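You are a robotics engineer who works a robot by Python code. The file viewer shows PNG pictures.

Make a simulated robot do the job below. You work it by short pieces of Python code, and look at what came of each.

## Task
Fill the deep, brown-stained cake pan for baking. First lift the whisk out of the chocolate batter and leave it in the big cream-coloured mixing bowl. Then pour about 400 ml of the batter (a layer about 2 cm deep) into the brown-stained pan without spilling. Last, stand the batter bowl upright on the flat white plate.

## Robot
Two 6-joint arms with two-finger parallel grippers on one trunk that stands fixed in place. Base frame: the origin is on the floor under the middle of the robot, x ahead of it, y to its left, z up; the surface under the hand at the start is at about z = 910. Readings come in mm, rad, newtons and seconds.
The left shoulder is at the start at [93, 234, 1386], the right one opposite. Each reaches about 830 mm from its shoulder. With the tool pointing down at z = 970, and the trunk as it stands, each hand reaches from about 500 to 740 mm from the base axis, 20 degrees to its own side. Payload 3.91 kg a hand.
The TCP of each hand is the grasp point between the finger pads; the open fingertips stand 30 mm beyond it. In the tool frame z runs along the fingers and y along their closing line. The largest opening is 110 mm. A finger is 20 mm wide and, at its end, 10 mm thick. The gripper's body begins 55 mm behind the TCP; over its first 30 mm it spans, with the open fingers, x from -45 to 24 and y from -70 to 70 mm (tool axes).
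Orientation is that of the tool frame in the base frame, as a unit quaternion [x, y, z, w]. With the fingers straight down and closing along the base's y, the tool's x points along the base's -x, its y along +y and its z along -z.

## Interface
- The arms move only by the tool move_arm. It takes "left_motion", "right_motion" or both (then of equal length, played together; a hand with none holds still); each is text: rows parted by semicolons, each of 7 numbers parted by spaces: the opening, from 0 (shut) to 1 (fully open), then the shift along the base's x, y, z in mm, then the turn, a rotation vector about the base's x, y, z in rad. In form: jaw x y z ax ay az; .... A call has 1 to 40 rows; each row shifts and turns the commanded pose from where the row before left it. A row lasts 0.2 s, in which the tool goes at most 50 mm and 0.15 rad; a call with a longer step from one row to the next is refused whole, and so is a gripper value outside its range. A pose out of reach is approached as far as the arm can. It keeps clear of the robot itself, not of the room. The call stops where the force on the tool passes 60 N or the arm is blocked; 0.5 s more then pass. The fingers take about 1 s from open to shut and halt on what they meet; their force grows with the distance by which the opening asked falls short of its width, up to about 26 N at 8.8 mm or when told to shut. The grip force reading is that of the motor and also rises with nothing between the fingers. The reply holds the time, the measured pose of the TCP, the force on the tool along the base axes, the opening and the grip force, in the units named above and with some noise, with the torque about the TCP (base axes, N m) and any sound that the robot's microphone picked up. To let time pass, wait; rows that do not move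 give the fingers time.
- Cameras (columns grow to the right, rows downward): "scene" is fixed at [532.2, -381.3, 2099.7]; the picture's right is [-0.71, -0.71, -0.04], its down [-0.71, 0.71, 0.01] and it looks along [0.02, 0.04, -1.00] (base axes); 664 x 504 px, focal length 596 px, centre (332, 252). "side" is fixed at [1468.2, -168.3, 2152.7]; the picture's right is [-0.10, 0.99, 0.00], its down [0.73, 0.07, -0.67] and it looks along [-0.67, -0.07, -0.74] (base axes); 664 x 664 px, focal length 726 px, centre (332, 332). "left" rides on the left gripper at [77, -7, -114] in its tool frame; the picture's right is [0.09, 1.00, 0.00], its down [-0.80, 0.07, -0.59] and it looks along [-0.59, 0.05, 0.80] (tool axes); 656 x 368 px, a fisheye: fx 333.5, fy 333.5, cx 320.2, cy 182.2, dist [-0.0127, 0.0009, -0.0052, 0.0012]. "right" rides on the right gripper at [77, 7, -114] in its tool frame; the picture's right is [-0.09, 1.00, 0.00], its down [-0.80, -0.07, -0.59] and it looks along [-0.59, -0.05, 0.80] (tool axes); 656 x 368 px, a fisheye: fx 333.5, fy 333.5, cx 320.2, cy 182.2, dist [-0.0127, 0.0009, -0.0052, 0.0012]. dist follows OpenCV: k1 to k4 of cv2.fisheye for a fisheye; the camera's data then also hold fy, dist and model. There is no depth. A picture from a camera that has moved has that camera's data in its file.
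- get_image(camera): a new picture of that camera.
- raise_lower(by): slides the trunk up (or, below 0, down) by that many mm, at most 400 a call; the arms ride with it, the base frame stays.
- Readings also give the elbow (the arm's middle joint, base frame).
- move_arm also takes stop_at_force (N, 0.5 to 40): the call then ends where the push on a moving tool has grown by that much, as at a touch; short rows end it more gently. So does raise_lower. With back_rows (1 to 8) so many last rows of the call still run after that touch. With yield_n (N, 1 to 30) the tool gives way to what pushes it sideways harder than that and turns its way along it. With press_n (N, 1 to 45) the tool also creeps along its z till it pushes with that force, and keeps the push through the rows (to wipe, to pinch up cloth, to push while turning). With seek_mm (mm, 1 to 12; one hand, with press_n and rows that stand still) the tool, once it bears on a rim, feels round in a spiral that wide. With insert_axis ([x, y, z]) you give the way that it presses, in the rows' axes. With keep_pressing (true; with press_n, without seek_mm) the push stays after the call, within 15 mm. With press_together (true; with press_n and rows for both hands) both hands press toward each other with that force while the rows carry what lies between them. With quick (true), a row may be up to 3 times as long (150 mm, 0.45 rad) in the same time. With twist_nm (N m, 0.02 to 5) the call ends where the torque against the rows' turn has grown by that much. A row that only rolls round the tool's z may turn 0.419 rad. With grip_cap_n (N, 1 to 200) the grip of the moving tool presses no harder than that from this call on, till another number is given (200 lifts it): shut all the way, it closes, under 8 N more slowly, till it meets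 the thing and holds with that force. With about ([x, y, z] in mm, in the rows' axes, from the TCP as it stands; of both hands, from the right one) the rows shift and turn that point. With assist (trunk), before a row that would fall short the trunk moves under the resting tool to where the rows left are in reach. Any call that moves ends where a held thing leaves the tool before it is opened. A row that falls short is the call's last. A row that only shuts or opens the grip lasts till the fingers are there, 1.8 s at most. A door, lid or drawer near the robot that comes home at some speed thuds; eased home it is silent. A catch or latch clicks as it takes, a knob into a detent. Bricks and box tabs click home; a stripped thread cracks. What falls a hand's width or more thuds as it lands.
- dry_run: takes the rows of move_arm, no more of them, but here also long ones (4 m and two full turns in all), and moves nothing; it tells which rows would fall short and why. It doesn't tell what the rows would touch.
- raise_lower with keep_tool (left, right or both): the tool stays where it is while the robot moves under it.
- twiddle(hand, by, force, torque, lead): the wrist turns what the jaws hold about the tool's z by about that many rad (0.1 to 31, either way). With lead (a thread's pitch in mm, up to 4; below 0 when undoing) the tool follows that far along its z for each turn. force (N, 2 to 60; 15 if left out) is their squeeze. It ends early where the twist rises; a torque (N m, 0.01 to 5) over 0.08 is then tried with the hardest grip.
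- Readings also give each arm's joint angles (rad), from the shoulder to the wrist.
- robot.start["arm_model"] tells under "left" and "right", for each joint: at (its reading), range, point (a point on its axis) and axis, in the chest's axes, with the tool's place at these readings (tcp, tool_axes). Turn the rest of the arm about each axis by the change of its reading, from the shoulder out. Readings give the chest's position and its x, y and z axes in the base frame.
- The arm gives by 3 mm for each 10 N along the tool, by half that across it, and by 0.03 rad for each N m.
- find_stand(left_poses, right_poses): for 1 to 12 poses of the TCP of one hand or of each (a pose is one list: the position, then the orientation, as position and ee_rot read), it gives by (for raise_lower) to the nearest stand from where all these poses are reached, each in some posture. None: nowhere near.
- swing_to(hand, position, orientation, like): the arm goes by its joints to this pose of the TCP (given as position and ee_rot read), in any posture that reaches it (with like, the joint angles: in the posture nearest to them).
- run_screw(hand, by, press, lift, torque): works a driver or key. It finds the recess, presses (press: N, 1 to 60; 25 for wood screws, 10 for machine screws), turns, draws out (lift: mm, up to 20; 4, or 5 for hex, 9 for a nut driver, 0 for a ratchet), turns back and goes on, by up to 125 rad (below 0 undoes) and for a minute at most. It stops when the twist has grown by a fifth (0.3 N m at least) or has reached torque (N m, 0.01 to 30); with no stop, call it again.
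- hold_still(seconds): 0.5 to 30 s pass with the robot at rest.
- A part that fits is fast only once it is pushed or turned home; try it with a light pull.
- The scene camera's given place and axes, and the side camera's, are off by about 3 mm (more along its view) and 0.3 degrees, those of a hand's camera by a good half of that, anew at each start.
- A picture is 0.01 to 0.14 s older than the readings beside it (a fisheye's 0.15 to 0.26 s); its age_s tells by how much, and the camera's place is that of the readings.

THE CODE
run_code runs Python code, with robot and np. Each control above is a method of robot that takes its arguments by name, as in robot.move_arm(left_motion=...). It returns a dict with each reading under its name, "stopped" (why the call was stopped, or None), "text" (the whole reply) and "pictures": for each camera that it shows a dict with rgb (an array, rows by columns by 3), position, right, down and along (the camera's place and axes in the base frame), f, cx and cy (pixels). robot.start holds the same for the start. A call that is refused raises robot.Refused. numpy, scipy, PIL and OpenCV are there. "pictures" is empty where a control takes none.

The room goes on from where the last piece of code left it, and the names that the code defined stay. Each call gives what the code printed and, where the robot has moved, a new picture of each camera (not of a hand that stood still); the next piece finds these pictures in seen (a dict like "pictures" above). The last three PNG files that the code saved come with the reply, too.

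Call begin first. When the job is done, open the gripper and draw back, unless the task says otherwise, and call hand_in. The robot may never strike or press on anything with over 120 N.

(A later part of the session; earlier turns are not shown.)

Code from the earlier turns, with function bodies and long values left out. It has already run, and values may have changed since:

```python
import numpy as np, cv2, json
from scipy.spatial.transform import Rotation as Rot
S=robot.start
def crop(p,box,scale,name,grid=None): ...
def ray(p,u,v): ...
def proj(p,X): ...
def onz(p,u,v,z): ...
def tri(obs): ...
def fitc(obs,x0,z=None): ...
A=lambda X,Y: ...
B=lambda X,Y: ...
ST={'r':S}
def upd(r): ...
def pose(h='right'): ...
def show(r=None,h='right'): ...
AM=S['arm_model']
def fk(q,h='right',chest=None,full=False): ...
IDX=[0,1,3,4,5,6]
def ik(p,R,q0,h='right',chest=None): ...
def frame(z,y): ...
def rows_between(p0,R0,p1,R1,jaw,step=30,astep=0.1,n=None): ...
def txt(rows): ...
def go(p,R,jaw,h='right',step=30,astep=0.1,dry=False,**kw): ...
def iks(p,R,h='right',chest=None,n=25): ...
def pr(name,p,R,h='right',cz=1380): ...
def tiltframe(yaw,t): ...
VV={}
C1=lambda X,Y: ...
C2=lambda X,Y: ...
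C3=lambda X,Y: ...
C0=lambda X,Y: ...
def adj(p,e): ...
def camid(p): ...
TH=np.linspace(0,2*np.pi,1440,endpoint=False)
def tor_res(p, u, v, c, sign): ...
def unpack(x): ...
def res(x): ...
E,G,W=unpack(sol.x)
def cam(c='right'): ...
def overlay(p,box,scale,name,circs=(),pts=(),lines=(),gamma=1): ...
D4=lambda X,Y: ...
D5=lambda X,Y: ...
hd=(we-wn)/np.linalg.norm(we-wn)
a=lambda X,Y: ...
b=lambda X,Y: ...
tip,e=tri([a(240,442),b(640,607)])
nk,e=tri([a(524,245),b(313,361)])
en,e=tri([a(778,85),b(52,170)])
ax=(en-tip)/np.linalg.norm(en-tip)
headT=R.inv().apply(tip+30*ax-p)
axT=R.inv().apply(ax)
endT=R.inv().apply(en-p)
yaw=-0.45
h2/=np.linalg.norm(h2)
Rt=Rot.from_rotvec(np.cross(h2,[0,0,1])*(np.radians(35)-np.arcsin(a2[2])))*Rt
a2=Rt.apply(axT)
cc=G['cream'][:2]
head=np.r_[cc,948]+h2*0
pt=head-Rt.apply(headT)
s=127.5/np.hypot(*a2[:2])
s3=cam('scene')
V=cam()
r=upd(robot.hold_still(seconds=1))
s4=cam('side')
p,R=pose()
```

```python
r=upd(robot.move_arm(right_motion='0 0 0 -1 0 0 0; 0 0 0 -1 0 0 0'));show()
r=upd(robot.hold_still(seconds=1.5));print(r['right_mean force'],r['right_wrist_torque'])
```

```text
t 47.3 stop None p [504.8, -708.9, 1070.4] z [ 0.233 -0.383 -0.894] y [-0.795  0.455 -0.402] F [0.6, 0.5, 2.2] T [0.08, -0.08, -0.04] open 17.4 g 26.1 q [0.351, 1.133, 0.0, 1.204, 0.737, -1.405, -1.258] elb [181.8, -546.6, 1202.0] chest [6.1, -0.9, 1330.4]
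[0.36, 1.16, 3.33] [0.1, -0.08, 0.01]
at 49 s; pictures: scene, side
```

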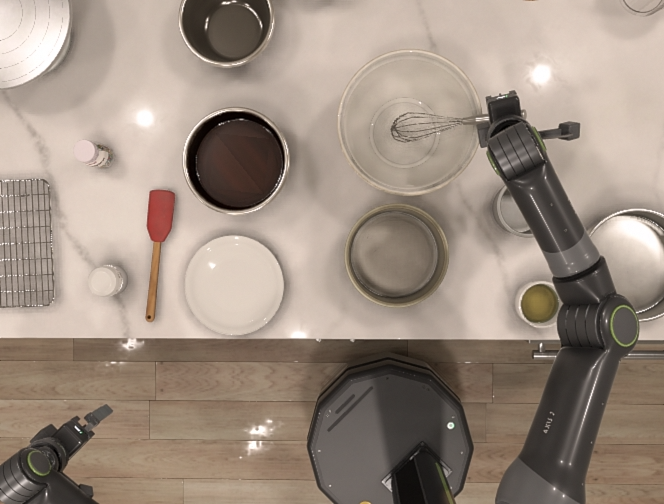

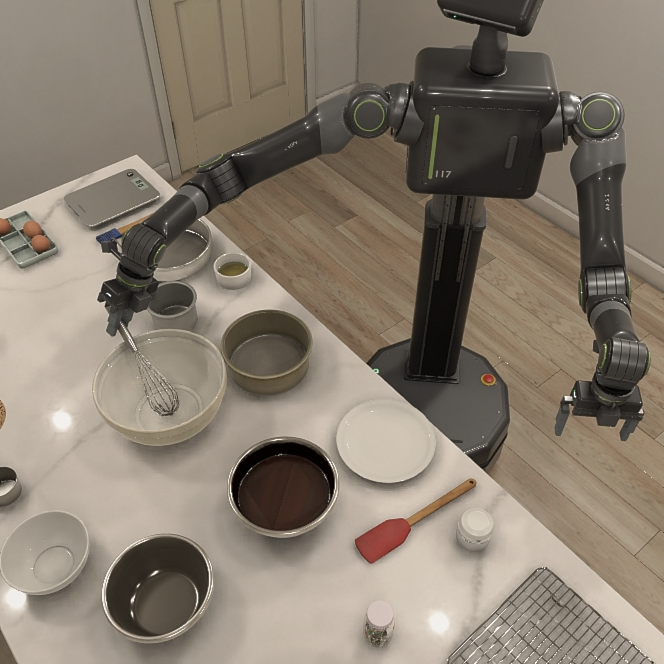

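```python
r=upd(robot.move_arm(right_motion='0 0 0 1.5 0 0 0; 0.16 0 0 0 0 0 0; 0.2 0 0 0 0 0 0; 0.2 0 0 0 0 0 0; 0.3 0 0 0 0 0 0; 0.45 0 0 0 0 0 0; 0.45 0 0 0 0 0 0'));show();print(r['text'][-300:])
robot.hold_still(seconds=1)
p,R=pose();go(p-R.apply([0,0,70]),R,.45,step=15);show()
s4=cam('side');crop(s4,(60,270,260,470),4,'b.png')
```

```text
t 51.1 stop None p [504.2, -708.3, 1069.8] z [ 0.238 -0.38  -0.894] y [-0.798  0.449 -0.403] F [0.4, -0.7, -0.7] T [0.0, 0.01, -0.02] open 49.8 g 0.1 q [0.347, 1.136, 0.0, 1.206, 0.744, -1.401, -1.258] elb [180.1, -547.7, 1205.3] chest [5.6, -3.3, 1330.7]
36, 0.0, 1.206, 0.744, -1.401, -1.258]
right_elbow: [180.1, -547.7, 1205.3]
right joints allow a turn about the tool's z of: [4.189, -1.571]
trunk travel left (down, up): [-825.0, 115.0]
chest position: [5.6, -3.3, 1330.7]
chest axes: [[1.0, 0.0, -0.0044], [0.0, 1.0, 0.0019], [0.0044, -0.0019, 1.0]]
t 53.5 stop None p [487.5, -681.8, 1133.5] z [ 0.235 -0.382 -0.894] y [-0.796  0.452 -0.402] F [0.7, 0.2, 0.7] T [0.02, 0.0, -0.01] open 49.8 g 0.0 q [0.297, 1.278, 0.0, 1.417, 0.874, -1.524, -1.124] elb [160.9, -566.0, 1240.5] chest [5.3, -3.1, 1330.7]
at 54 s; pictures: scene, right, side, b.png
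```

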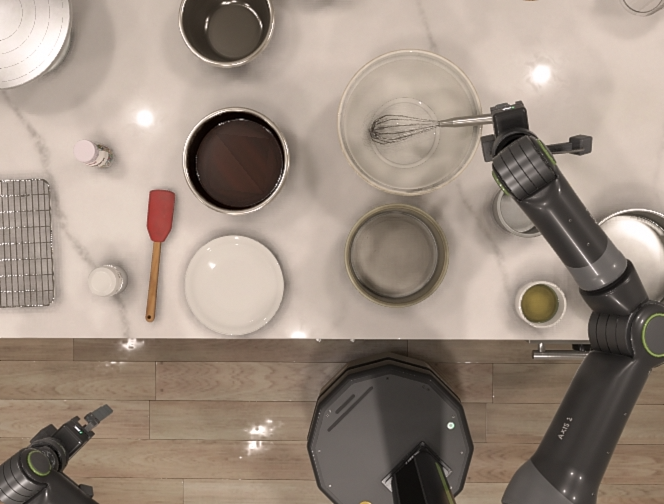

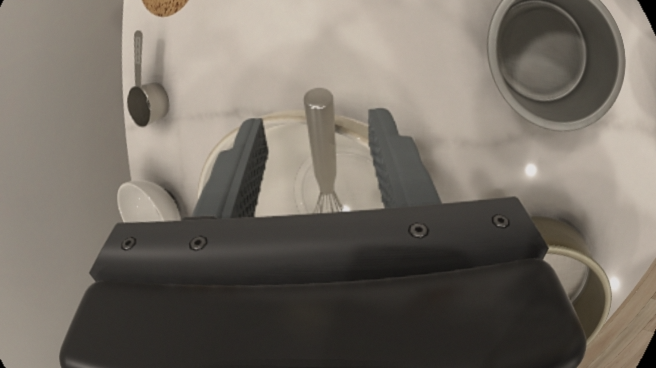

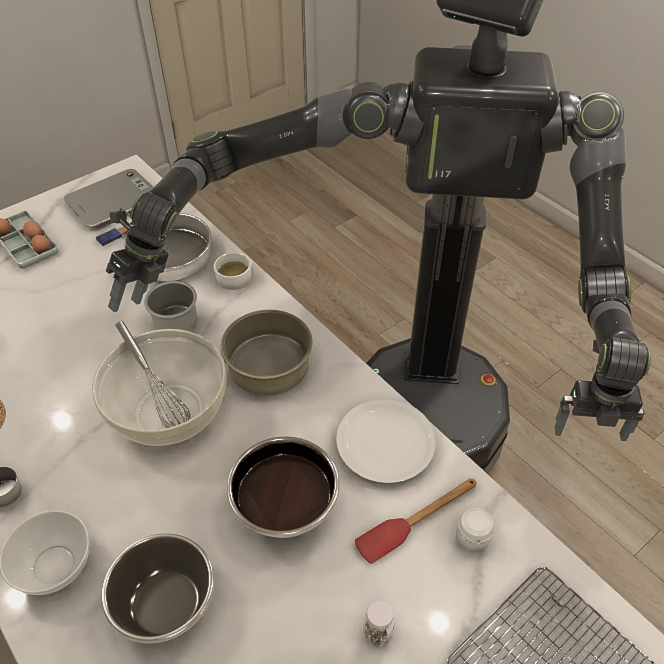

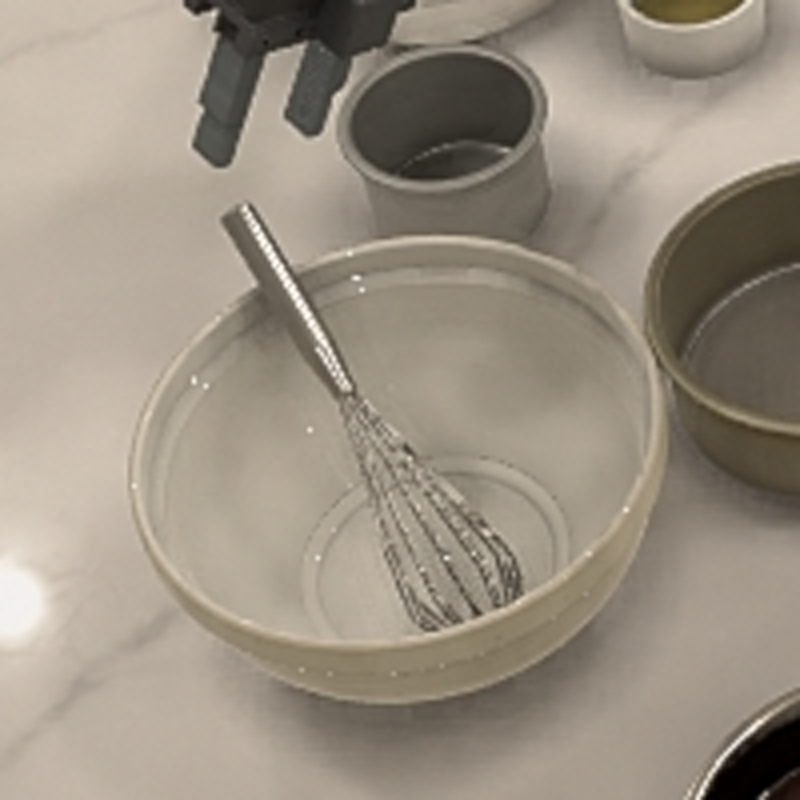

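```python
go([480,-600,1170],R,.45);
go([500,-420,1120],tiltframe(0,0.22),.45);show();robot.hold_still(seconds=.5)
VP=cam()
overlay(VP,(130,0,520,230),3,'a.png',[G['pan'],G['panb']])
bc=G['bat'][:2]
zs=np.arange(910,990,8.)
print(zs)
for o in [C2(735,193),C2(600,238),C2(880,243),C2(545,300),C3(655,310),C3(520,365),C3(790,365),C3(465,420),C3(843,412)]:
    p_=adj(o[0],E[2]);print(np.array([np.linalg.norm(onz(p_,o[1],o[2],z)[:2]-bc) for z in zs]).round(1))
overlay(adj(VV['v3'],E[2]),(210,80,430,230),6,'b.png',[G['bat'],G['lvl'],[bc[0],bc[1],912,55],[bc[0],bc[1],925,72]],gamma=.7)
```

```text
t 57.7 stop None p [498.5, -418.4, 1119.5] z [ 0.217 -0.002 -0.976] y [ 0.002  1.    -0.002] F [-1.0, 0.8, 0.0] T [0.02, 0.03, -0.04] open 49.8 g 0.0 q [0.438, 0.918, 0.0, 1.902, 0.997, -1.965, 0.391] elb [222.4, -500.8, 1153.0] chest [6.0, -2.7, 1329.6]
[910. 918. 926. 934. 942. 950. 958. 966. 974. 982.]
[ 62.4  69.2  76.   82.7  89.5  96.3 103.1 109.9 116.7 123.5]
[ 64.5  69.2  74.4  79.9  85.7  91.8  98.  104.3 110.8 117.4]
[ 67.5  69.9  73.1  77.   81.5  86.4  91.8  97.5 103.6 109.8]
[ 72.5  73.1  74.7  77.1  80.4  84.3  88.8  93.9  99.4 105.3]
[ 62.5  70.   77.6  85.1  92.6 100.2 107.7 115.2 122.8 130.3]
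[ 62.8  66.7  71.4  76.7  82.6  88.9  95.5 102.4 109.5 116.8]
[ 63.8  66.9  70.9  75.7  81.1  87.   93.4 100.1 107.1 114.3]
[ 79.5  78.2  78.   79.   81.1  84.2  88.3  93.1  98.7 104.8]
[ 81.8  80.   79.4  79.9  81.5  84.3  88.   92.6  97.9 103.8]
at 58 s; pictures: scene, right, side, a.png, b.png
```

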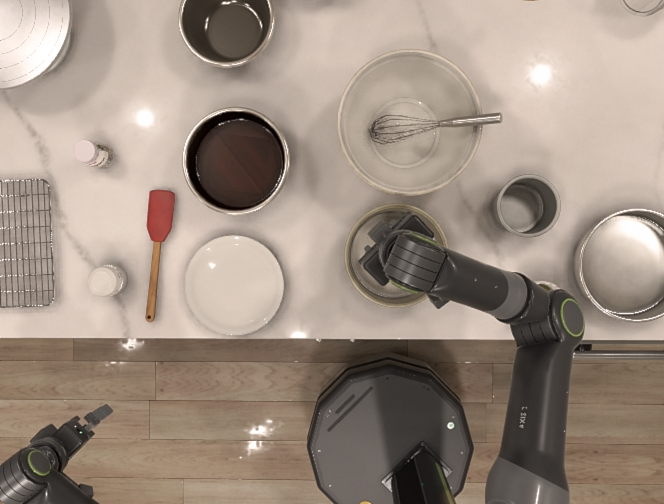

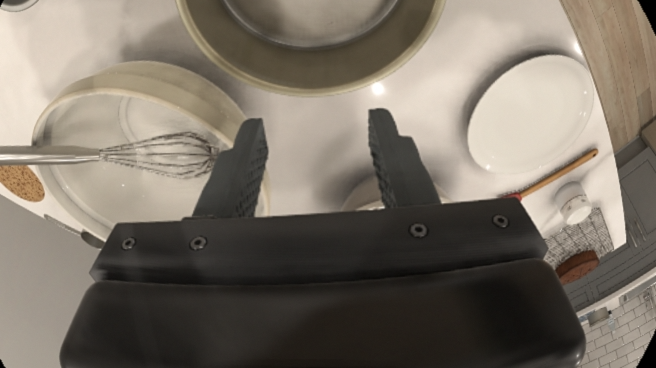

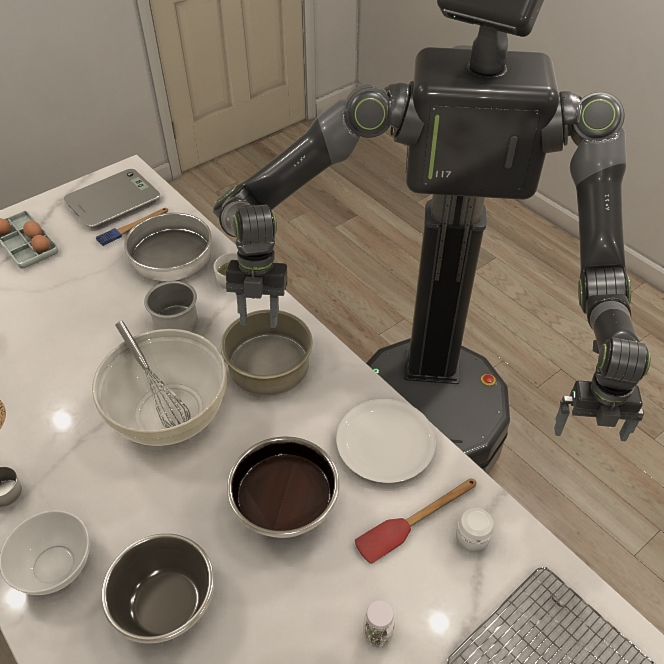

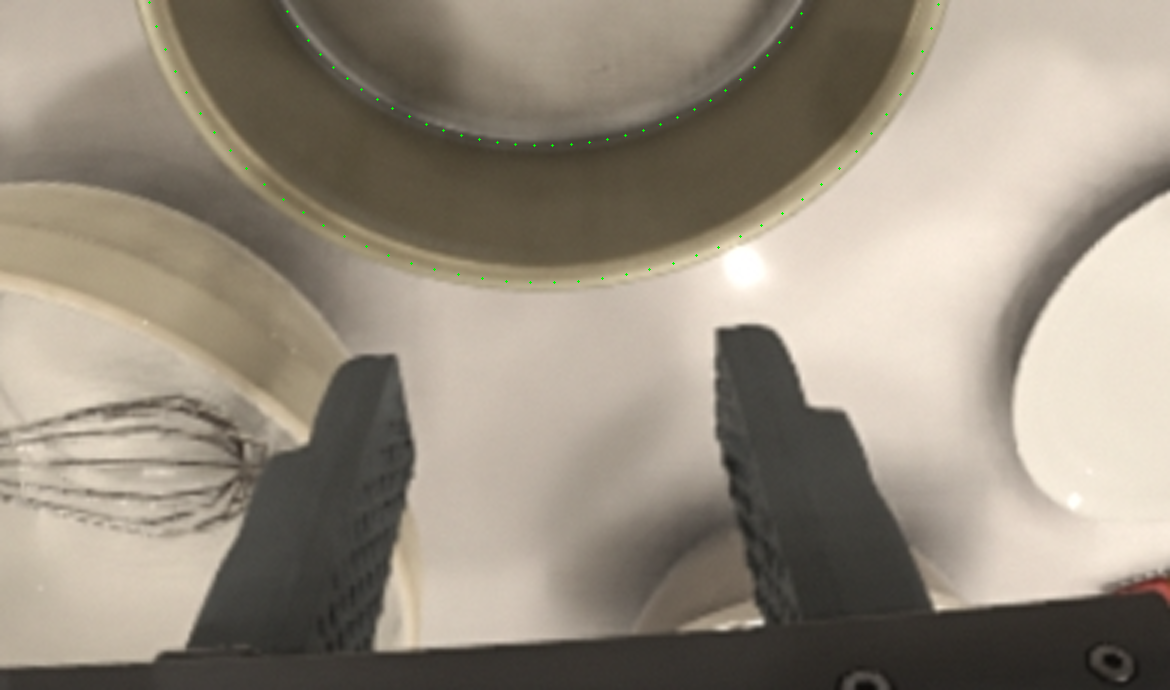

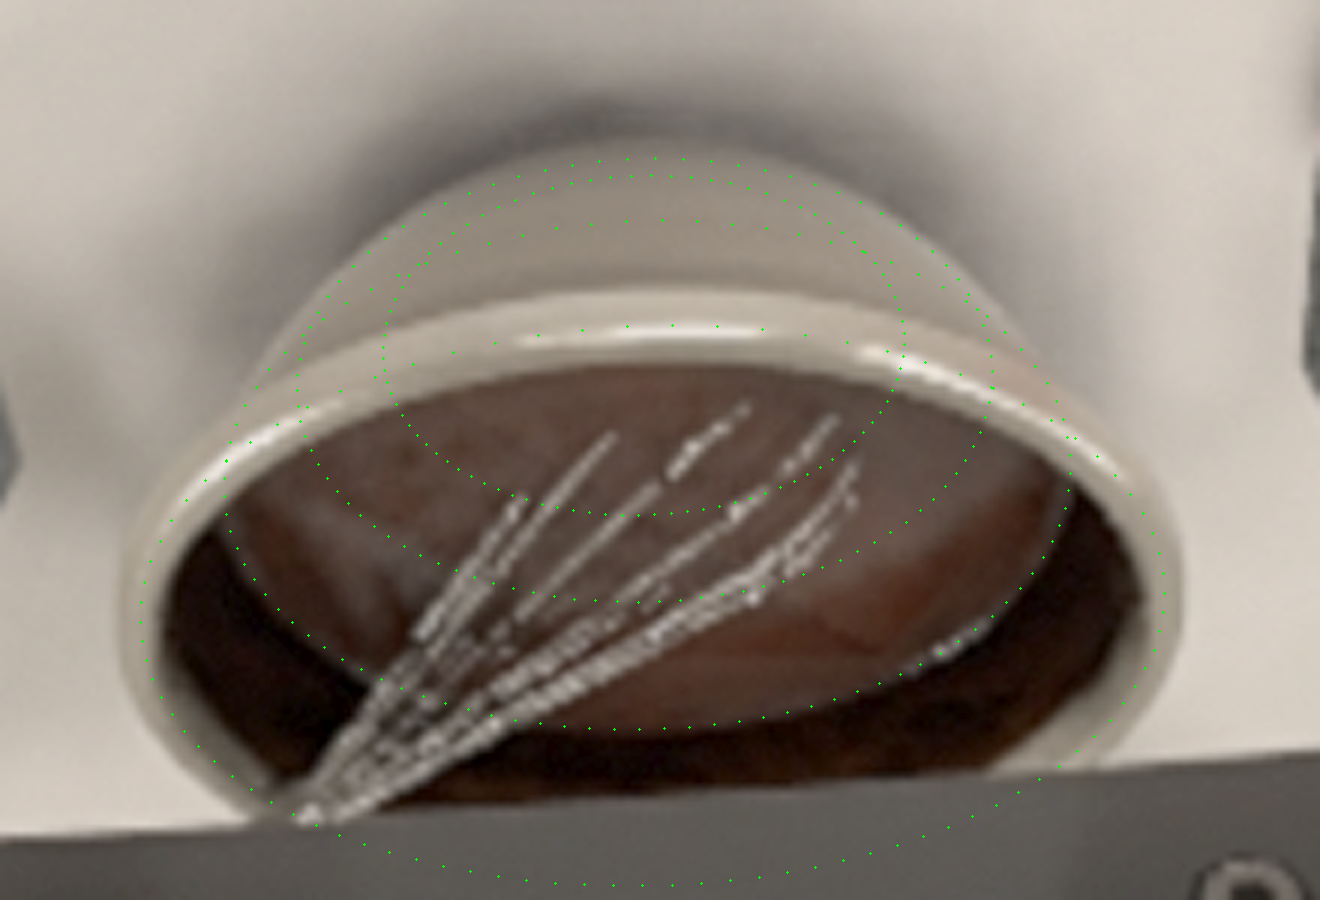

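```python
m=AM['right'];JP=np.array(m['point']);JA=np.array(m['axis']);JA[IDX]/=np.linalg.norm(JA[IDX],axis=1)[:,None];AT=np.array(m['at']);RG=np.array(m['range'])
CA=np.array(S['chest axes']).T;TA=np.array(m['tool_axes']).T;TC=np.array(m['tcp'])
def rod(a,t):
    K=np.array([[0,-a[2],a[1]],[a[2],0,-a[0]],[-a[1],a[0],0]]);return np.eye(3)+np.sin(t)*K+(1-np.cos(t))*K@K
def fkj(q,cz):
    R=CA.copy();t=np.array([6.1,-1,cz]);ps=[];ax=[]
    for i in IDX:
        ps.append(R@JP[i]+t);ax.append(R@JA[i]);Ri=rod(JA[i],q[i]-AT[i]);t=t+R@(JP[i]-Ri@JP[i]);R=R@Ri
    p=R@TC+t;ps=np.array(ps);ax=np.array(ax)
    return p,R@TA,np.r_[np.cross(ax,p-ps).T,200*ax.T],ps
def ikf(p,Rm,q0,cz):
    q=np.array(q0,float)
    for it in range(40):
        pp,RR,J,ps=fkj(q,cz);D=Rm@RR.T
        w=np.array([D[2,1]-D[1,2],D[0,2]-D[2,0],D[1,0]-D[0,1]])/2;s=np.linalg.norm(w)
        w=w*(np.arctan2(s,(np.trace(D)-1)/2)/s if s>1e-9 else 1)
        e=np.r_[p-pp,200*w]
        if np.linalg.norm(e)<0.3:break
        d=J.T@np.linalg.solve(J@J.T+25*np.eye(6),e);q[IDX]+=d*min(1,0.4/np.abs(d).max())
    return q,np.linalg.norm(e),ps
def margin(q): return np.minimum(q-RG[:,0],RG[:,1]-q)[IDX].min()
# bowl frame: origin at rim-tube centre plane, grip at -x
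PZ=np.array([912,918,926,934,942,952.5,966,987,991.])-987;PR=np.array([57,65,70.5,75.3,79.7,84.3,88.5,92.6,96.8])
gx,gy,gz=np.meshgrid(np.arange(-98,98,2.)+1,np.arange(-98,98,2.)+1,np.arange(-75,4,1.)+.5,indexing='ij')
ins=np.hypot(gx,gy)<np.interp(gz,PZ,PR);VX=np.c_[gx[ins],gy[ins],gz[ins]]
print('V0',(VX[:,2]<-34.5).sum()*4/1000)
def cap(t):
    up=np.array([-np.sin(t),0,np.cos(t)]);h=np.array([96.8,0,0])@up+4.2;k=VX@up<h;return k.sum()*4/1000
print([(d,round(cap(np.radians(d)))) for d in range(15,70,5)])
def grasp(beta,lam):
    z=np.array([np.sin(beta),0,-np.cos(beta)]);y=np.array([-np.cos(beta),0,-np.sin(beta)])
    Rb=frame(z,y);Rb=Rb*Rot.from_rotvec([0,-lam,0])
    return np.array([-96.8,0,0])+Rb.apply([0,0,3.]),Rb
PAN=G['pan'][:2]
def bowlpose(psi,delta,t,lipz,off=0):
    # psi: lip azimuth in bowl frame (0 = opposite the grip); delta: world azimuth of the pour
    d=np.array([np.cos(delta),np.sin(delta),0])
    Rb=Rot.from_rotvec(np.cross([0,0,1],d)*t)*Rot.from_rotvec([0,0,delta-psi])
    lip=np.r_[PAN,lipz]+off*d
    return lip-Rb.apply([96.8*np.cos(psi),96.8*np.sin(psi),0]),Rb
def lipz(t): return 983+12+max(-(r-96.8)*-np.sin(t)-z*np.cos(t) for r,z in zip(PR+1,PZ-2))
print([round(lipz(np.radians(d))) for d in range(0,60,10)],grasp(.43,.3)[1].as_matrix())
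for lam in (0,.3,.5):
  for psi in (0,-.5,-1,-1.57):
    out=[]
    for delta in np.radians([-30,-60,-90,-120,-150]):
        gp,gR=grasp(.43,lam);q=np.array([.4,.3,0,1.6,.3,-1.6,0]);mm=9
        for t in np.radians([0,15,30,45,55]):
            c,Rb=bowlpose(psi,delta,t,lipz(t));q,e,ps=ikf(c+Rb.apply(gp),(Rb*gR).as_matrix(),q,1440)
            mm=min(mm,margin(q) if e<1 else -9)
        out.append(round(float(mm),2))
    print(lam,psi,out)
```

```text
V0 680.72
[(15, 1014), (20, 819), (25, 637), (30, 474), (35, 344), (40, 248), (45, 173), (50, 118), (55, 75), (60, 42), (65, 19)]
[1072, 1064, 1054, 1042, 1030, 1017] [[ 0.123 -0.909  0.398]
 [-0.955  0.     0.296]
 [-0.269 -0.417 -0.868]]
0 0 [-0.34, -0.38, -0.3, -0.17, 0.03]
0 -0.5 [-0.01, -0.06, -0.14, -0.11, -0.03]
0 -1 [0.01, 0.11, 0.09, 0.05, -0.0]
0 -1.57 [-0.21, 0.32, 0.2, 0.2, 0.11]
0.3 0 [0.06, -0.01, -0.06, 0.02, 0.08]
0.3 -0.5 [0.15, 0.09, 0.16, 0.18, 0.15]
0.3 -1 [-0.11, 0.21, 0.18, 0.27, 0.25]
0.3 -1.57 [-0.46, 0.13, 0.31, 0.32, 0.35]
0.5 0 [0.13, 0.07, 0.06, 0.17, 0.16]
0.5 -0.5 [0.22, 0.14, 0.17, 0.2, 0.31]
0.5 -1 [-0.2, 0.32, 0.22, 0.28, 0.37]
0.5 -1.57 [-9.0, -0.05, 0.41, 0.35, 0.43]
at 58 s; pictures: none, as the robot has not moved
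```

```python
for lam in (0,.2,.3,.4):
  for psi in (0,-.25):
    out=[]
    for delta in np.radians([0,-15,-30,-45,-60,-90,-120,-135,-150,-165]):
        gp,gR=grasp(.43,lam);q=np.array([.4,.3,0,1.6,.3,-1.6,0]);mm=(9,0,0)
        for t in np.radians([10,20,28,36,44]):
            c,Rb=bowlpose(psi,delta,t,lipz(t));q,e,ps=ikf(c+Rb.apply(gp),(Rb*gR).as_matrix(),q,1443)
            mg=np.minimum(q-RG[:,0],RG[:,1]-q);mg[2]=9
            mm=min(mm,(mg.min() if e<1 else -9,mg.argmin()+1,round(np.degrees(t))))
        out.append('%.2f/j%d/%d'%mm)
    print(lam,psi,out)
# pick-up reach
bc=G['bat'][:2]
for lam in (0,.3):
  for az in (-.5,-.3,-.13,.1,.3):
    gp,gR=grasp(.43,lam);Rb=Rot.from_rotvec([0,0,az])
    print(lam,az,[ikf(np.r_[bc,987]+Rb.apply(gp),(Rb*gR).as_matrix(),[.8,.3,0,.8,.3,-1.3,-1.4],cz)[:2] for cz in (1330,1443)])
```

```text
0 0 ['-0.22/j6/44', '-0.23/j6/44', '-0.23/j6/44', '-0.33/j6/20', '-0.39/j6/28', '-0.31/j6/20', '-0.16/j6/20', '-0.07/j6/20', '0.03/j6/20', '0.12/j6/20']
0 -0.25 ['-0.07/j6/44', '-0.01/j6/44', '0.03/j6/44', '-0.09/j6/20', '-0.26/j6/20', '-0.26/j6/20', '-0.15/j6/20', '-0.08/j6/10', '-0.00/j6/20', '0.08/j6/20']
0.2 0 ['-0.01/j6/44', '0.06/j6/44', '0.04/j4/10', '-0.03/j6/20', '-0.17/j6/20', '-0.16/j6/28', '-0.06/j6/20', '-0.00/j6/20', '0.06/j6/20', '0.12/j6/20']
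0.2 -0.25 ['0.01/j6/44', '0.18/j6/44', '0.10/j4/10', '0.04/j4/10', '0.04/j6/20', '-0.07/j6/20', '-0.00/j6/20', '0.03/j6/20', '0.07/j6/10', '0.12/j6/20']
0.3 0 ['0.08/j6/44', '0.16/j4/10', '0.06/j4/10', '0.04/j4/10', '-0.04/j6/20', '-0.07/j6/28', '0.01/j6/20', '0.04/j6/20', '0.09/j6/20', '0.13/j6/20']
0.3 -0.25 ['0.04/j6/44', '0.25/j6/44', '0.14/j4/10', '0.06/j4/10', '0.07/j4/10', '0.04/j6/20', '0.09/j6/20', '0.10/j6/20', '0.12/j6/10', '0.15/j6/20']
0.4 0 ['0.16/j6/44', '0.21/j4/10', '0.09/j4/10', '0.04/j4/10', '0.10/j4/10', '0.03/j6/28', '0.09/j6/28', '0.10/j6/20', '0.12/j6/20', '0.15/j6/28']
0.4 -0.25 ['0.05/j6/44', '0.30/j6/44', '0.19/j4/10', '0.09/j4/10', '0.07/j4/10', '0.16/j6/20', '0.19/j6/20', '0.19/j6/20', '0.18/j6/10', '0.19/j6/20']
0 -0.5 [(array([ 0.805,  0.19 ,  0.   ,  1.012, -0.023, -1.442, -0.989]), np.float64(0.006862673796732091)), (array([ 0.822,  0.152,  0.   ,  0.595, -0.066, -1.044, -0.941]), np.float64(0.06012574983161565))]
0 -0.3 [(array([ 0.753,  0.25 ,  0.   ,  1.089,  0.107, -1.43 , -1.212]), np.float64(0.0028734144179117177)), (array([ 0.749,  0.202,  0.   ,  0.716,  0.07 , -1.052, -1.215]), np.float64(0.0039798438405018585))]
0 -0.13 [(array([ 0.729,  0.307,  0.   ,  1.107,  0.23 , -1.411, -1.403]), np.float64(0.0014950606342025977)), (array([ 0.722,  0.25 ,  0.   ,  0.744,  0.201, -1.042, -1.451]), np.float64(0.18325277381892835))]
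0 0.1 [(array([ 0.728,  0.382,  0.   ,  1.065,  0.403, -1.378, -1.677]), np.float64(0.0023091125284952062)), (array([ 0.734,  0.316,  0.   ,  0.682,  0.394, -1.014, -1.791]), np.float64(0.004356716515123824))]
0 0.3 [(array([ 0.759,  0.439,  0.   ,  0.963,  0.545, -1.35 , -1.94 ]), np.float64(0.012776169649730771)), (array([ 0.802,  0.368,  0.   ,  0.512,  0.567, -0.976, -2.129]), np.float64(0.2857900071187821))]
0.3 -0.5 [(array([ 0.714,  0.282,  0.   ,  1.121,  0.327, -1.313, -1.084]), np.float64(0.0018723690716444881)), (array([ 0.711,  0.229,  0.   ,  0.749,  0.327, -0.947, -1.183]), np.float64(0.0020927153132127866))]
0.3 -0.3 [(array([ 0.703,  0.351,  0.   ,  1.106,  0.5  , -1.321, -1.322]), np.float64(0.0022961519715749266)), (array([ 0.705,  0.289,  0.   ,  0.727,  0.518, -0.973, -1.486]), np.float64(0.004950657168604292))]
0.3 -0.13 [(array([ 0.715,  0.406,  0.   ,  1.045,  0.639, -1.331, -1.539]), np.float64(0.00646073815110528)), (array([ 0.737,  0.337,  0.   ,  0.635,  0.673, -0.994, -1.758]), np.float64(0.037339437259073106))]
0.3 0.1 [(array([ 0.773,  0.467,  0.   ,  0.886,  0.795, -1.356, -1.862]), np.float64(0.04545758139637402)), (array([ 0.893,  0.392,  0.   ,  0.272,  0.879, -0.982, -2.223]), np.float64(0.28245924841329273))]
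0.3 0.3 [(array([ 0.882,  0.502,  0.   ,  0.635,  0.882, -1.375, -2.187]), np.float64(0.013087055373752031)), (array([ 0.83 ,  0.429,  0.   ,  0.42 ,  0.876, -1.148, -2.344]), np.float64(22.16821949699626))]
at 58 s; pictures: none, as the robot has not moved
```

```python
upd(robot.raise_lower(by=110));show()
def grasp(beta,lam,s0=3.5):
    z=np.array([np.sin(beta),0,-np.cos(beta)]);y=np.array([-np.cos(beta),0,-np.sin(beta)])
    Rb=frame(z,y)*Rot.from_rotvec([0,-lam,0])
    return np.array([-96.8,0,0])+Rb.apply([0,0,s0]),Rb
gp,gR=grasp(.46,.3);DEL=np.radians(-15);Rb0=Rot.from_rotvec([0,0,DEL]);c0=np.r_[bc,987.2]
Pg=c0+Rb0.apply(gp);Rg=Rb0*gR;zg=Rg.apply([0,0,1]);print(Pg,zg)
seq=[(Pg-80*zg+[0,0,30],Rg),(Pg,Rg),(Pg+[0,0,90],Rg)]
for t in np.radians([0,10,20,28,36,44,20,0]):
    c,Rb=bowlpose(0,DEL,t,lipz(t)+3);seq.append((c+Rb.apply(gp),Rb*gR))
cp=np.r_[G['plate'][:2],995]
seq+=[(cp+[0,0,80]+Rb0.apply(gp),Rg),(cp+Rb0.apply(gp),Rg)]
p0,R0=pose();rows=[];q=np.array(ST['r']['right_joint angles'])
for p1,R1_ in seq:
    rows+=rows_between(p0,R0,p1,R1_,.3,n=2);p0,R0=p1,R1_
    q,e,ps=ikf(p1,R1_.as_matrix(),q,1440);print(p1.round(),q,round(e,1),'elbow',ps[2].round(),'wrist',ps[4].round())
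print(robot.dry_run(right_motion=txt(rows))['text'])
```

```text
t 60.1 stop None p [499.2, -418.0, 1228.4] z [ 0.217 -0.002 -0.976] y [ 0.002  1.    -0.002] F [0.6, -0.5, -0.1] T [0.01, -0.02, 0.02] open 49.8 g 0.1 q [0.436, 0.915, 0.0, 1.901, 0.991, -1.963, 0.387] elb [223.0, -502.5, 1263.4] chest [6.7, -2.6, 1441.6]
[ 706.232 -304.508  984.204] [ 0.486  0.176 -0.856]
[ 667. -319. 1083.] [ 0.562  0.397  0.     1.288  0.556 -1.337 -1.345] 0.0 elbow [ 291. -353. 1182.] wrist [ 575. -352. 1245.]
[ 706. -305.  984.] [ 0.688  0.298  0.     0.756  0.544 -0.967 -1.538] 0.0 elbow [ 329. -313. 1199.] wrist [ 614. -338. 1147.]
[ 706. -305. 1074.] [ 0.678  0.349  0.     1.071  0.52  -1.246 -1.395] 0.0 elbow [ 325. -331. 1202.] wrist [ 614. -338. 1237.]
[ 274. -367. 1072.] [-0.683  0.999  0.     2.345  0.695 -0.862 -0.87 ] 0.1 elbow [ -77. -517. 1298.] wrist [ 182. -400. 1235.]
[ 277. -368. 1098.] [-0.609  1.203  0.     2.37   0.926 -0.958 -0.749] 0.0 elbow [ -29. -554. 1341.] wrist [ 213. -409. 1272.]
[ 285. -370. 1120.] [-0.488  1.324  0.     2.334  1.21  -1.074 -0.737] 0.0 elbow [  12. -571. 1366.] wrist [ 251. -419. 1300.]
[ 295. -372. 1135.] [-0.347  1.315  0.     2.266  1.403 -1.26  -0.765] 0.2 elbow [  36. -572. 1356.] wrist [ 285. -428. 1317.]
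[ 308. -376. 1148.] [-0.185  1.235  0.     2.168  1.526 -1.509 -0.773] 0.1 elbow [  61. -565. 1325.] wrist [ 323. -438. 1327.]
[ 325. -380. 1159.] [-0.027  1.128  0.     2.045  1.594 -1.765 -0.756] 0.1 elbow [  94. -551. 1290.] wrist [ 363. -449. 1332.]
[ 285. -370. 1120.] [-0.488  1.324  0.     2.334  1.21  -1.074 -0.737] 0.0 elbow [  12. -571. 1366.] wrist [ 251. -419. 1300.]
[ 274. -367. 1072.] [-0.683  1.     0.     2.345  0.695 -0.862 -0.87 ] 0.1 elbow [ -77. -517. 1298.] wrist [ 182. -400. 1235.]
[ 549. -125. 1072.] [ 0.28  -0.174  0.     1.8   -0.018 -1.548 -1.311] 0.0 elbow [ 193. -169. 1114.] wrist [ 457. -158. 1235.]
[ 549. -125.  992.] [ 0.211 -0.162  0.     1.603  0.001 -1.287 -1.336] 0.2 elbow [ 171. -175. 1106.] wrist [ 457. -158. 1155.]
every row is in reach
at 60 s; pictures: scene, right, left, side
```

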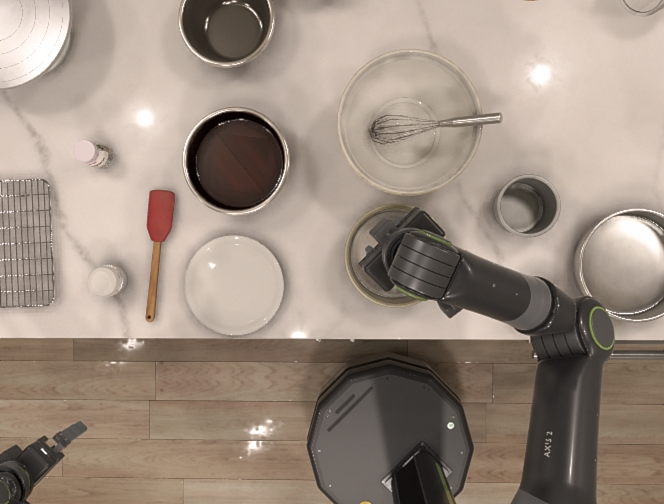

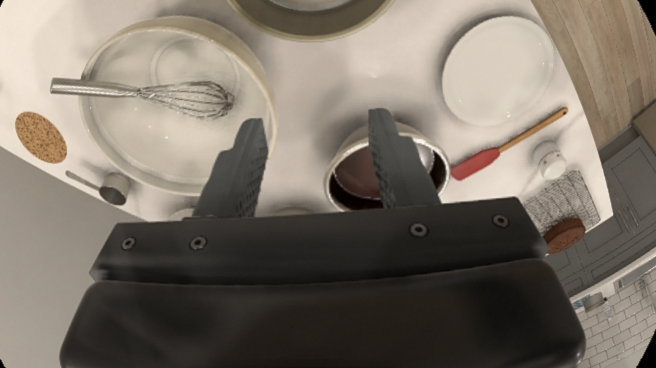

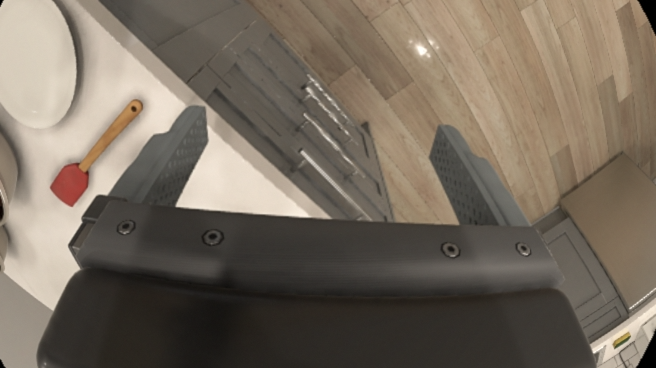

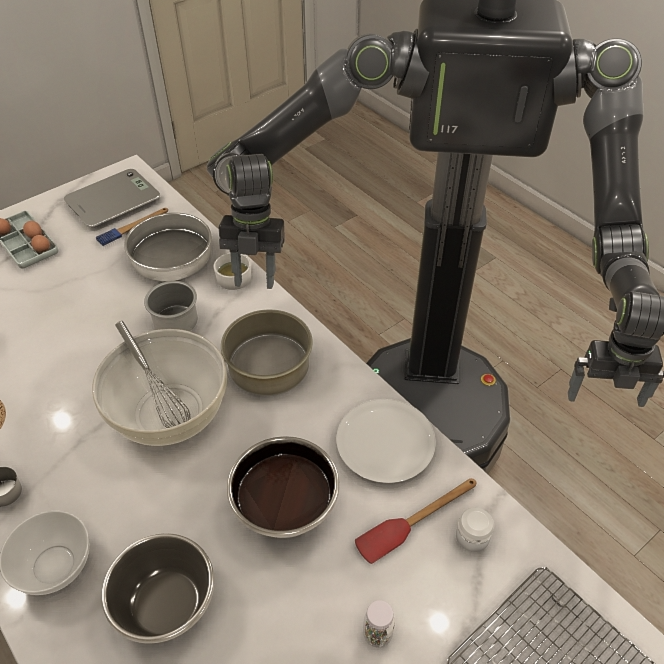

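```python
go(Pg-80*zg+[0,0,30],Rg,.33);go(Pg-55*zg,Rg,.33,step=15);show()
r=upd(robot.hold_still(seconds=3));print(r['right_mean force'],r['right_wrist_torque'])
V6=cam()
overlay(V6,(0,0,440,230),3,'a.png',[G['bat'],G['lvl']],gamma=.7)
```

```text
t 65.2 stop None p [681.7, -316.1, 1029.0] z [ 0.486  0.18  -0.855] y [-0.866  0.23  -0.444] F [-0.2, 0.2, 0.7] T [0.02, 0.0, 0.01] open 36.7 g 0.1 q [0.562, 0.353, 0.0, 1.129, 0.539, -1.187, -1.421] elb [289.5, -340.0, 1176.1] chest [7.2, -1.5, 1440.0]
[0.13, 0.05, -0.04] [-0.02, 0.0, 0.01]
at 68 s; pictures: scene, right, side, a.png
```

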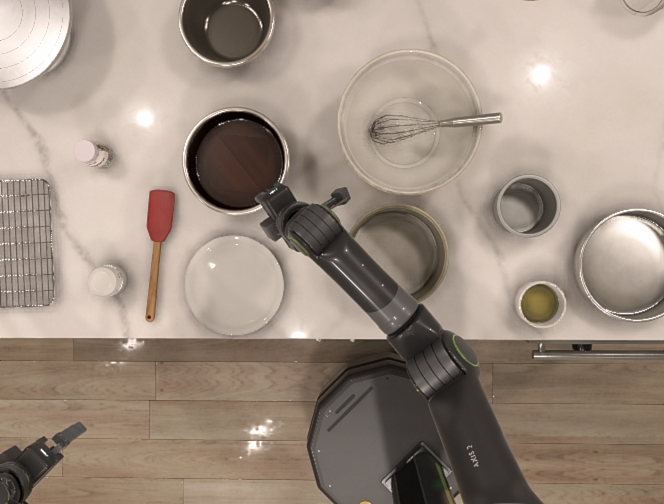

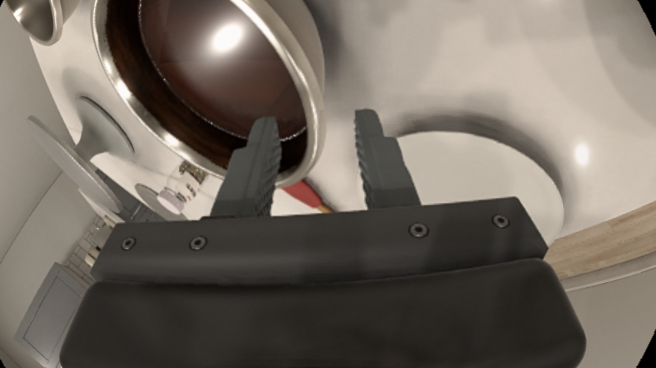

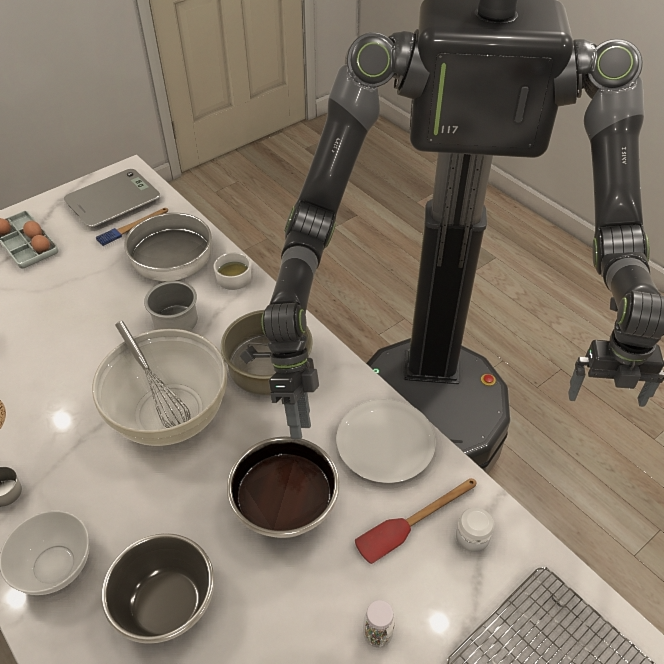

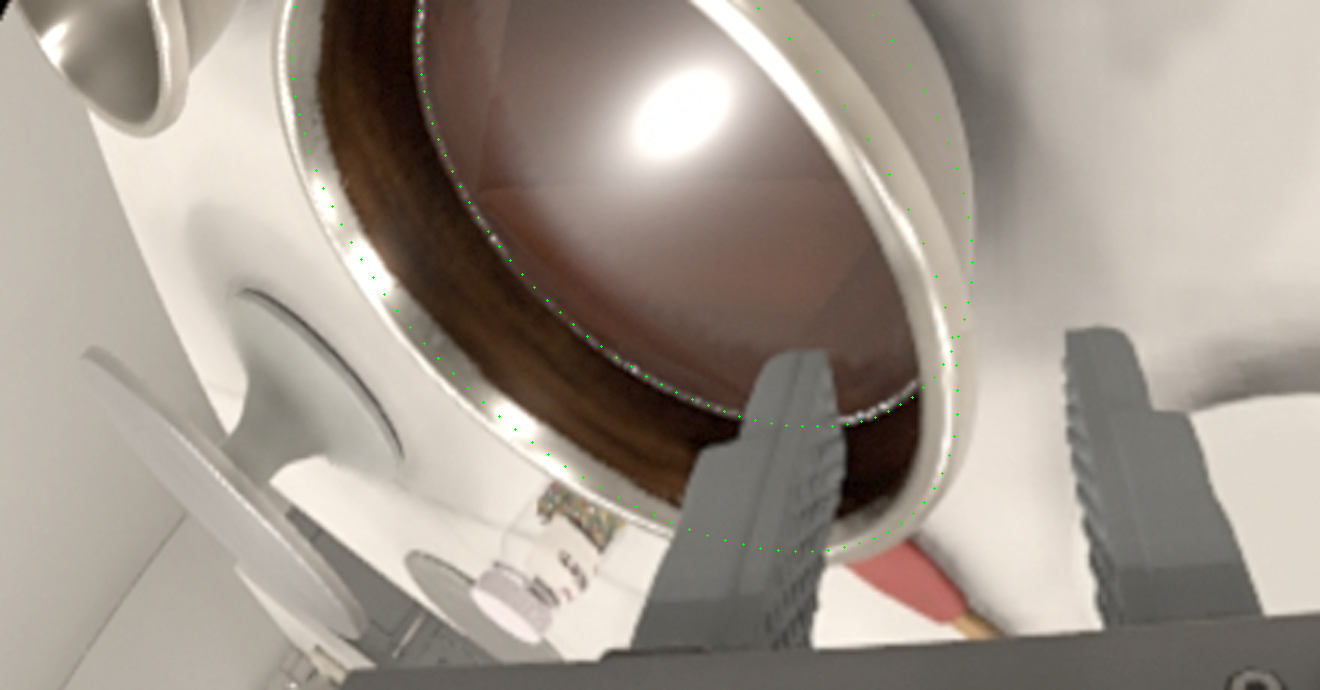

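```python
go(Pg-12*zg,Rg,.3,step=8,stop_at_force=4);show()
go(Pg,Rg,.3,step=4,stop_at_force=4);show();print(Pg)
r=upd(robot.hold_still(seconds=1));print(r['right_mean force'],r['right_wrist_torque'],r['right_position'])
V7=cam()
overlay(V7,(0,0,440,230),3,'a.png',[G['bat'],G['lvl']],gamma=.7)
crop(cam('side'),(210,380,360,550),5,'b.png')
p,R=pose();print([ (p+R.apply([x,-4.2,30])).round(1) for x in (-10,10)])
```

```text
t 70.3 stop None p [698.0, -306.1, 997.1] z [ 0.49   0.17  -0.855] y [-0.862  0.237 -0.447] F [0.6, 0.5, 0.4] T [0.03, 0.04, -0.02] open 33.6 g 0.1 q [0.62, 0.307, 0.0, 0.934, 0.515, -1.052, -1.47] elb [310.2, -322.2, 1183.6] chest [7.1, -1.4, 1440.0]
t 71.6 stop None p [706.5, -304.0, 983.0] z [ 0.49   0.173 -0.855] y [-0.864  0.229 -0.449] F [0.1, 0.4, -0.3] T [0.01, -0.01, 0.0] open 33.6 g 0.0 q [0.663, 0.297, 0.0, 0.812, 0.531, -0.986, -1.522] elb [322.3, -315.7, 1194.1] chest [7.2, -1.4, 1439.9]
[ 706.232 -304.508  984.204]
[-0.04, -0.14, 0.12] [0.0, -0.01, -0.02] [706.6, -304.4, 983.0]
[array([ 726.1, -290.6,  961.9]), array([ 723.7, -309.8,  956.6])]
at 73 s; pictures: scene, right, side, a.png, b.png
```

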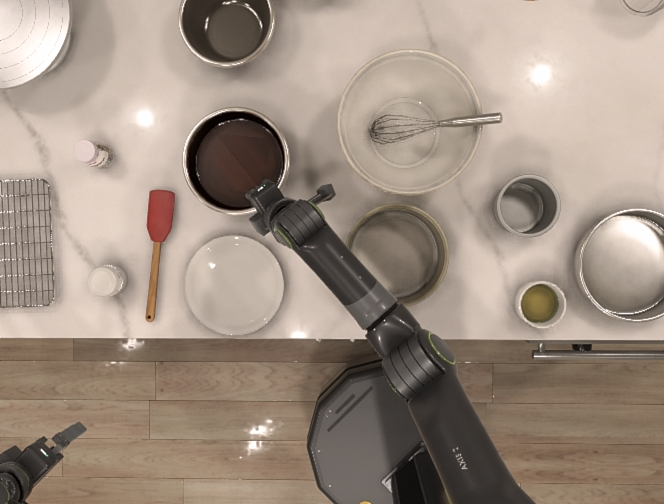

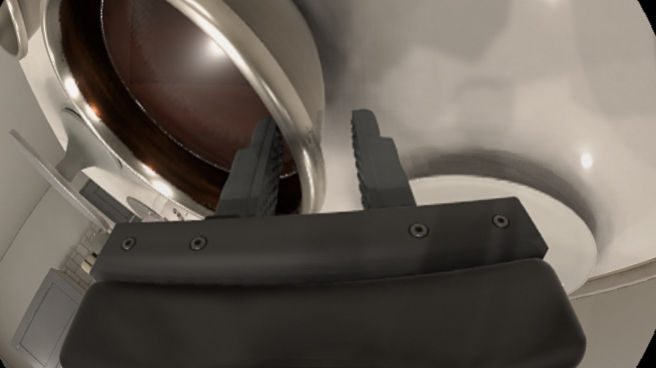

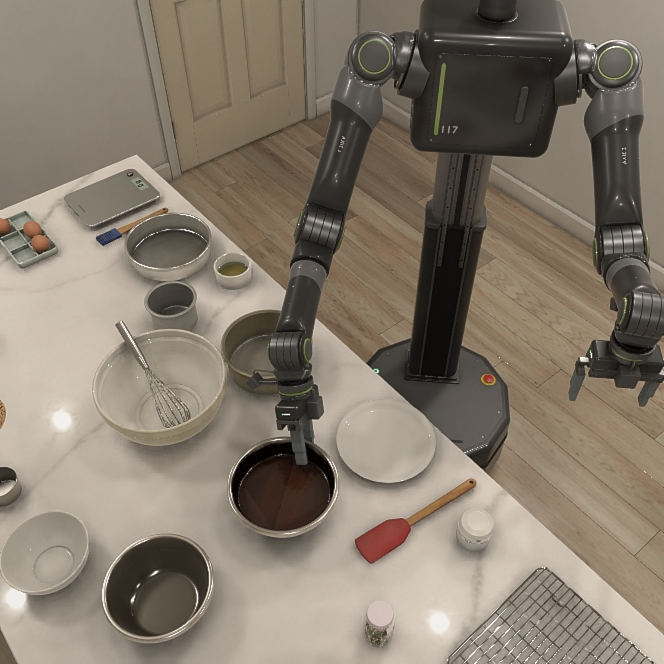

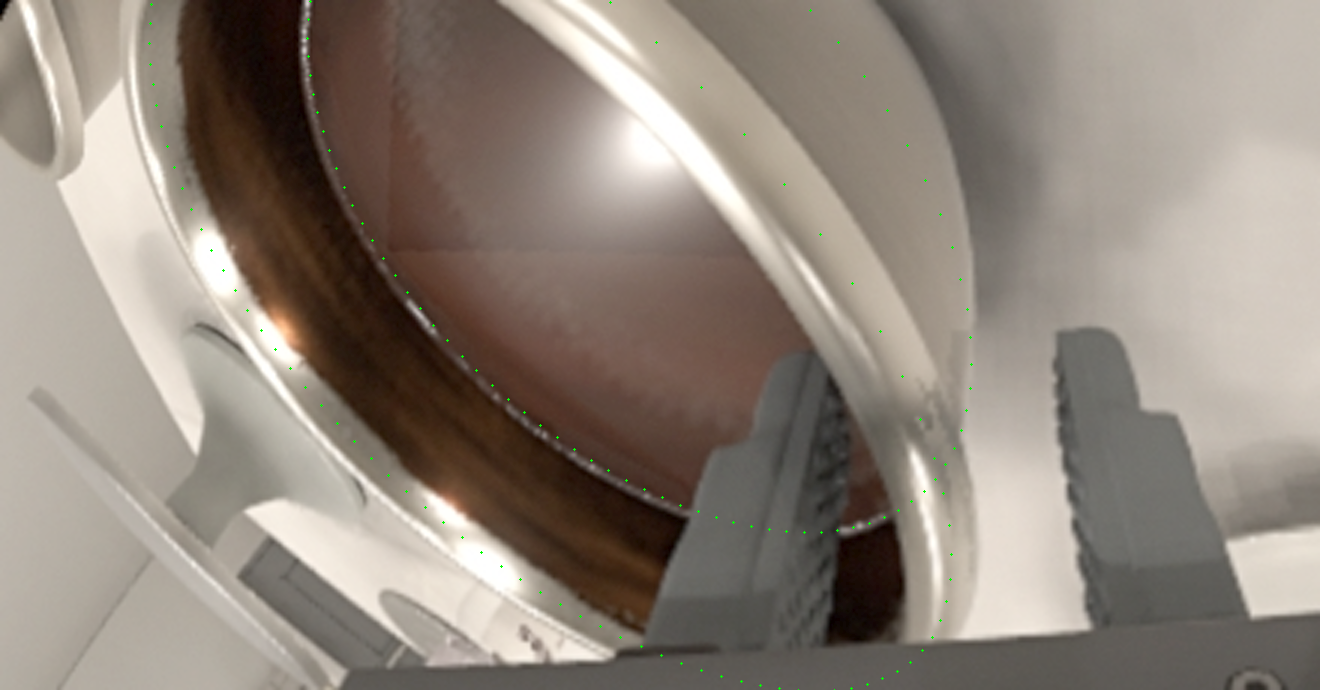

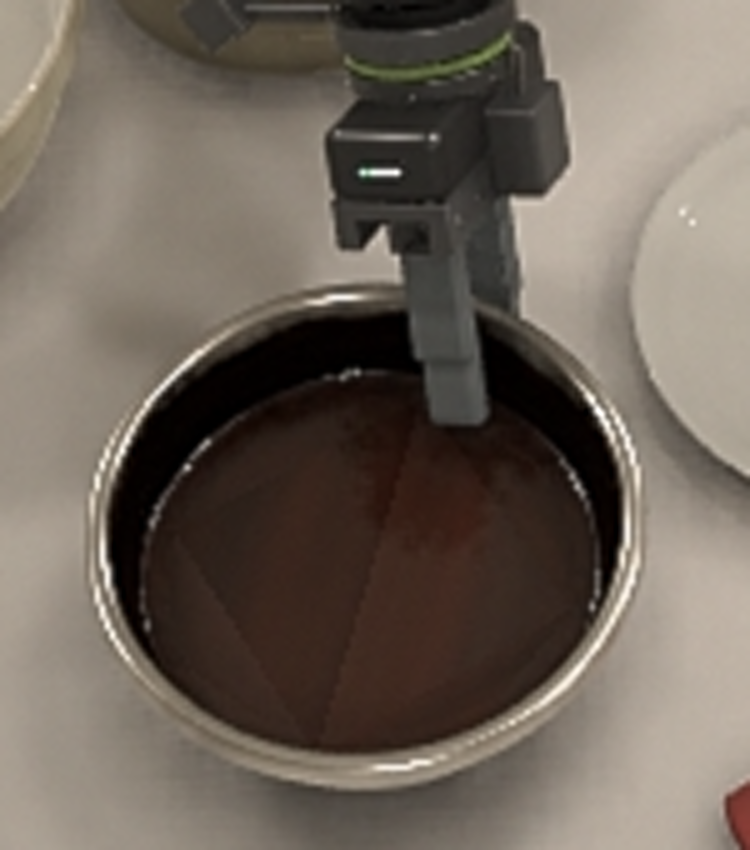

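```python
r=upd(robot.move_arm(right_motion='0.2 0 0 0 0 0 0; 0.13 0 0 0 0 0 0; 0.08 0 0 0 0 0 0; 0 0 0 0 0 0 0; 0 0 0 0 0 0 0; 0 0 0 0 0 0 0'));show()
print(r['right_mean force'])
pG,RG_=pose()
V8=cam();overlay(V8,(0,0,440,230),3,'a.png',[G['bat'],G['lvl']],gamma=.7)
for i in range(3):
    r=upd(robot.move_arm(right_motion='; '.join(['0 0 0 1.5 0 0 0']*5+['0 0 0 0 0 0 0']*4)));show();print(r['right_mean force'])
p,R=pose()
relc=RG_.inv().apply(c0-pG);relR=RG_.inv()*Rb0
def bowl_now():
    p,R=pose();return p+R.apply(relc),R*relR
def rimpts(c,Rb,r=96.8,z=0,n=16):
    th=TH[::n];return c+Rb.apply(np.c_[r*np.cos(th),r*np.sin(th),np.full(len(th),z)])
V9=cam();overlay(V9,(0,0,440,230),3,'b.png',pts=[rimpts(*bowl_now())],gamma=.7)
overlay(cam('side'),(210,380,360,550),5,'c.png',pts=[rimpts(*bowl_now())])
print(bowl_now()[0],bowl_now()[1].apply([0,0,1]))
```

```text
t 74.8 stop None p [708.4, -304.4, 984.6] z [ 0.487  0.176 -0.856] y [-0.865  0.235 -0.444] F [2.3, -1.4, 3.6] T [0.24, -0.07, -0.21] open 12.9 g 23.6 q [0.668, 0.298, 0.0, 0.805, 0.534, -0.988, -1.517] elb [321.3, -317.6, 1192.6] chest [7.0, -1.8, 1440.0]
[1.38, -0.82, 1.79]
t 76.7 stop None p [706.3, -303.8, 987.7] z [ 0.476  0.176 -0.862] y [-0.871  0.228 -0.435] F [0.0, -0.5, -5.3] T [0.11, 0.17, -0.11] open 12.6 g 23.2 q [0.663, 0.302, 0.0, 0.834, 0.527, -1.019, -1.508] elb [321.7, -318.8, 1195.5] chest [8.5, -1.0, 1440.1]
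[0.44, -0.56, -5.17]
t 78.6 stop None p [706.6, -305.0, 994.7] z [ 0.46   0.184 -0.869] y [-0.879  0.232 -0.416] F [0.2, -0.3, -10.8] T [0.21, 0.88, 0.01] open 12.7 g 23.5 q [0.67, 0.307, 0.0, 0.846, 0.532, -1.058, -1.496] elb [320.8, -316.9, 1196.3] chest [9.9, -1.4, 1440.6]
[0.18, -0.12, -9.75]
t 81.2 stop None p [706.5, -303.7, 1006.0] z [ 0.483  0.174 -0.858] y [-0.867  0.23  -0.442] F [0.3, 0.3, -10.6] T [0.23, 0.89, 0.01] open 12.7 g 23.7 q [0.648, 0.309, 0.0, 0.92, 0.517, -1.075, -1.471] elb [315.6, -317.6, 1187.3] chest [9.9, -1.4, 1440.6]
[0.1, 0.08, -9.88]
[ 796.238 -329.123 1008.439] [0.003 0.004 1.   ]
at 81 s; pictures: scene, right, side, a.png, b.png, c.png
```

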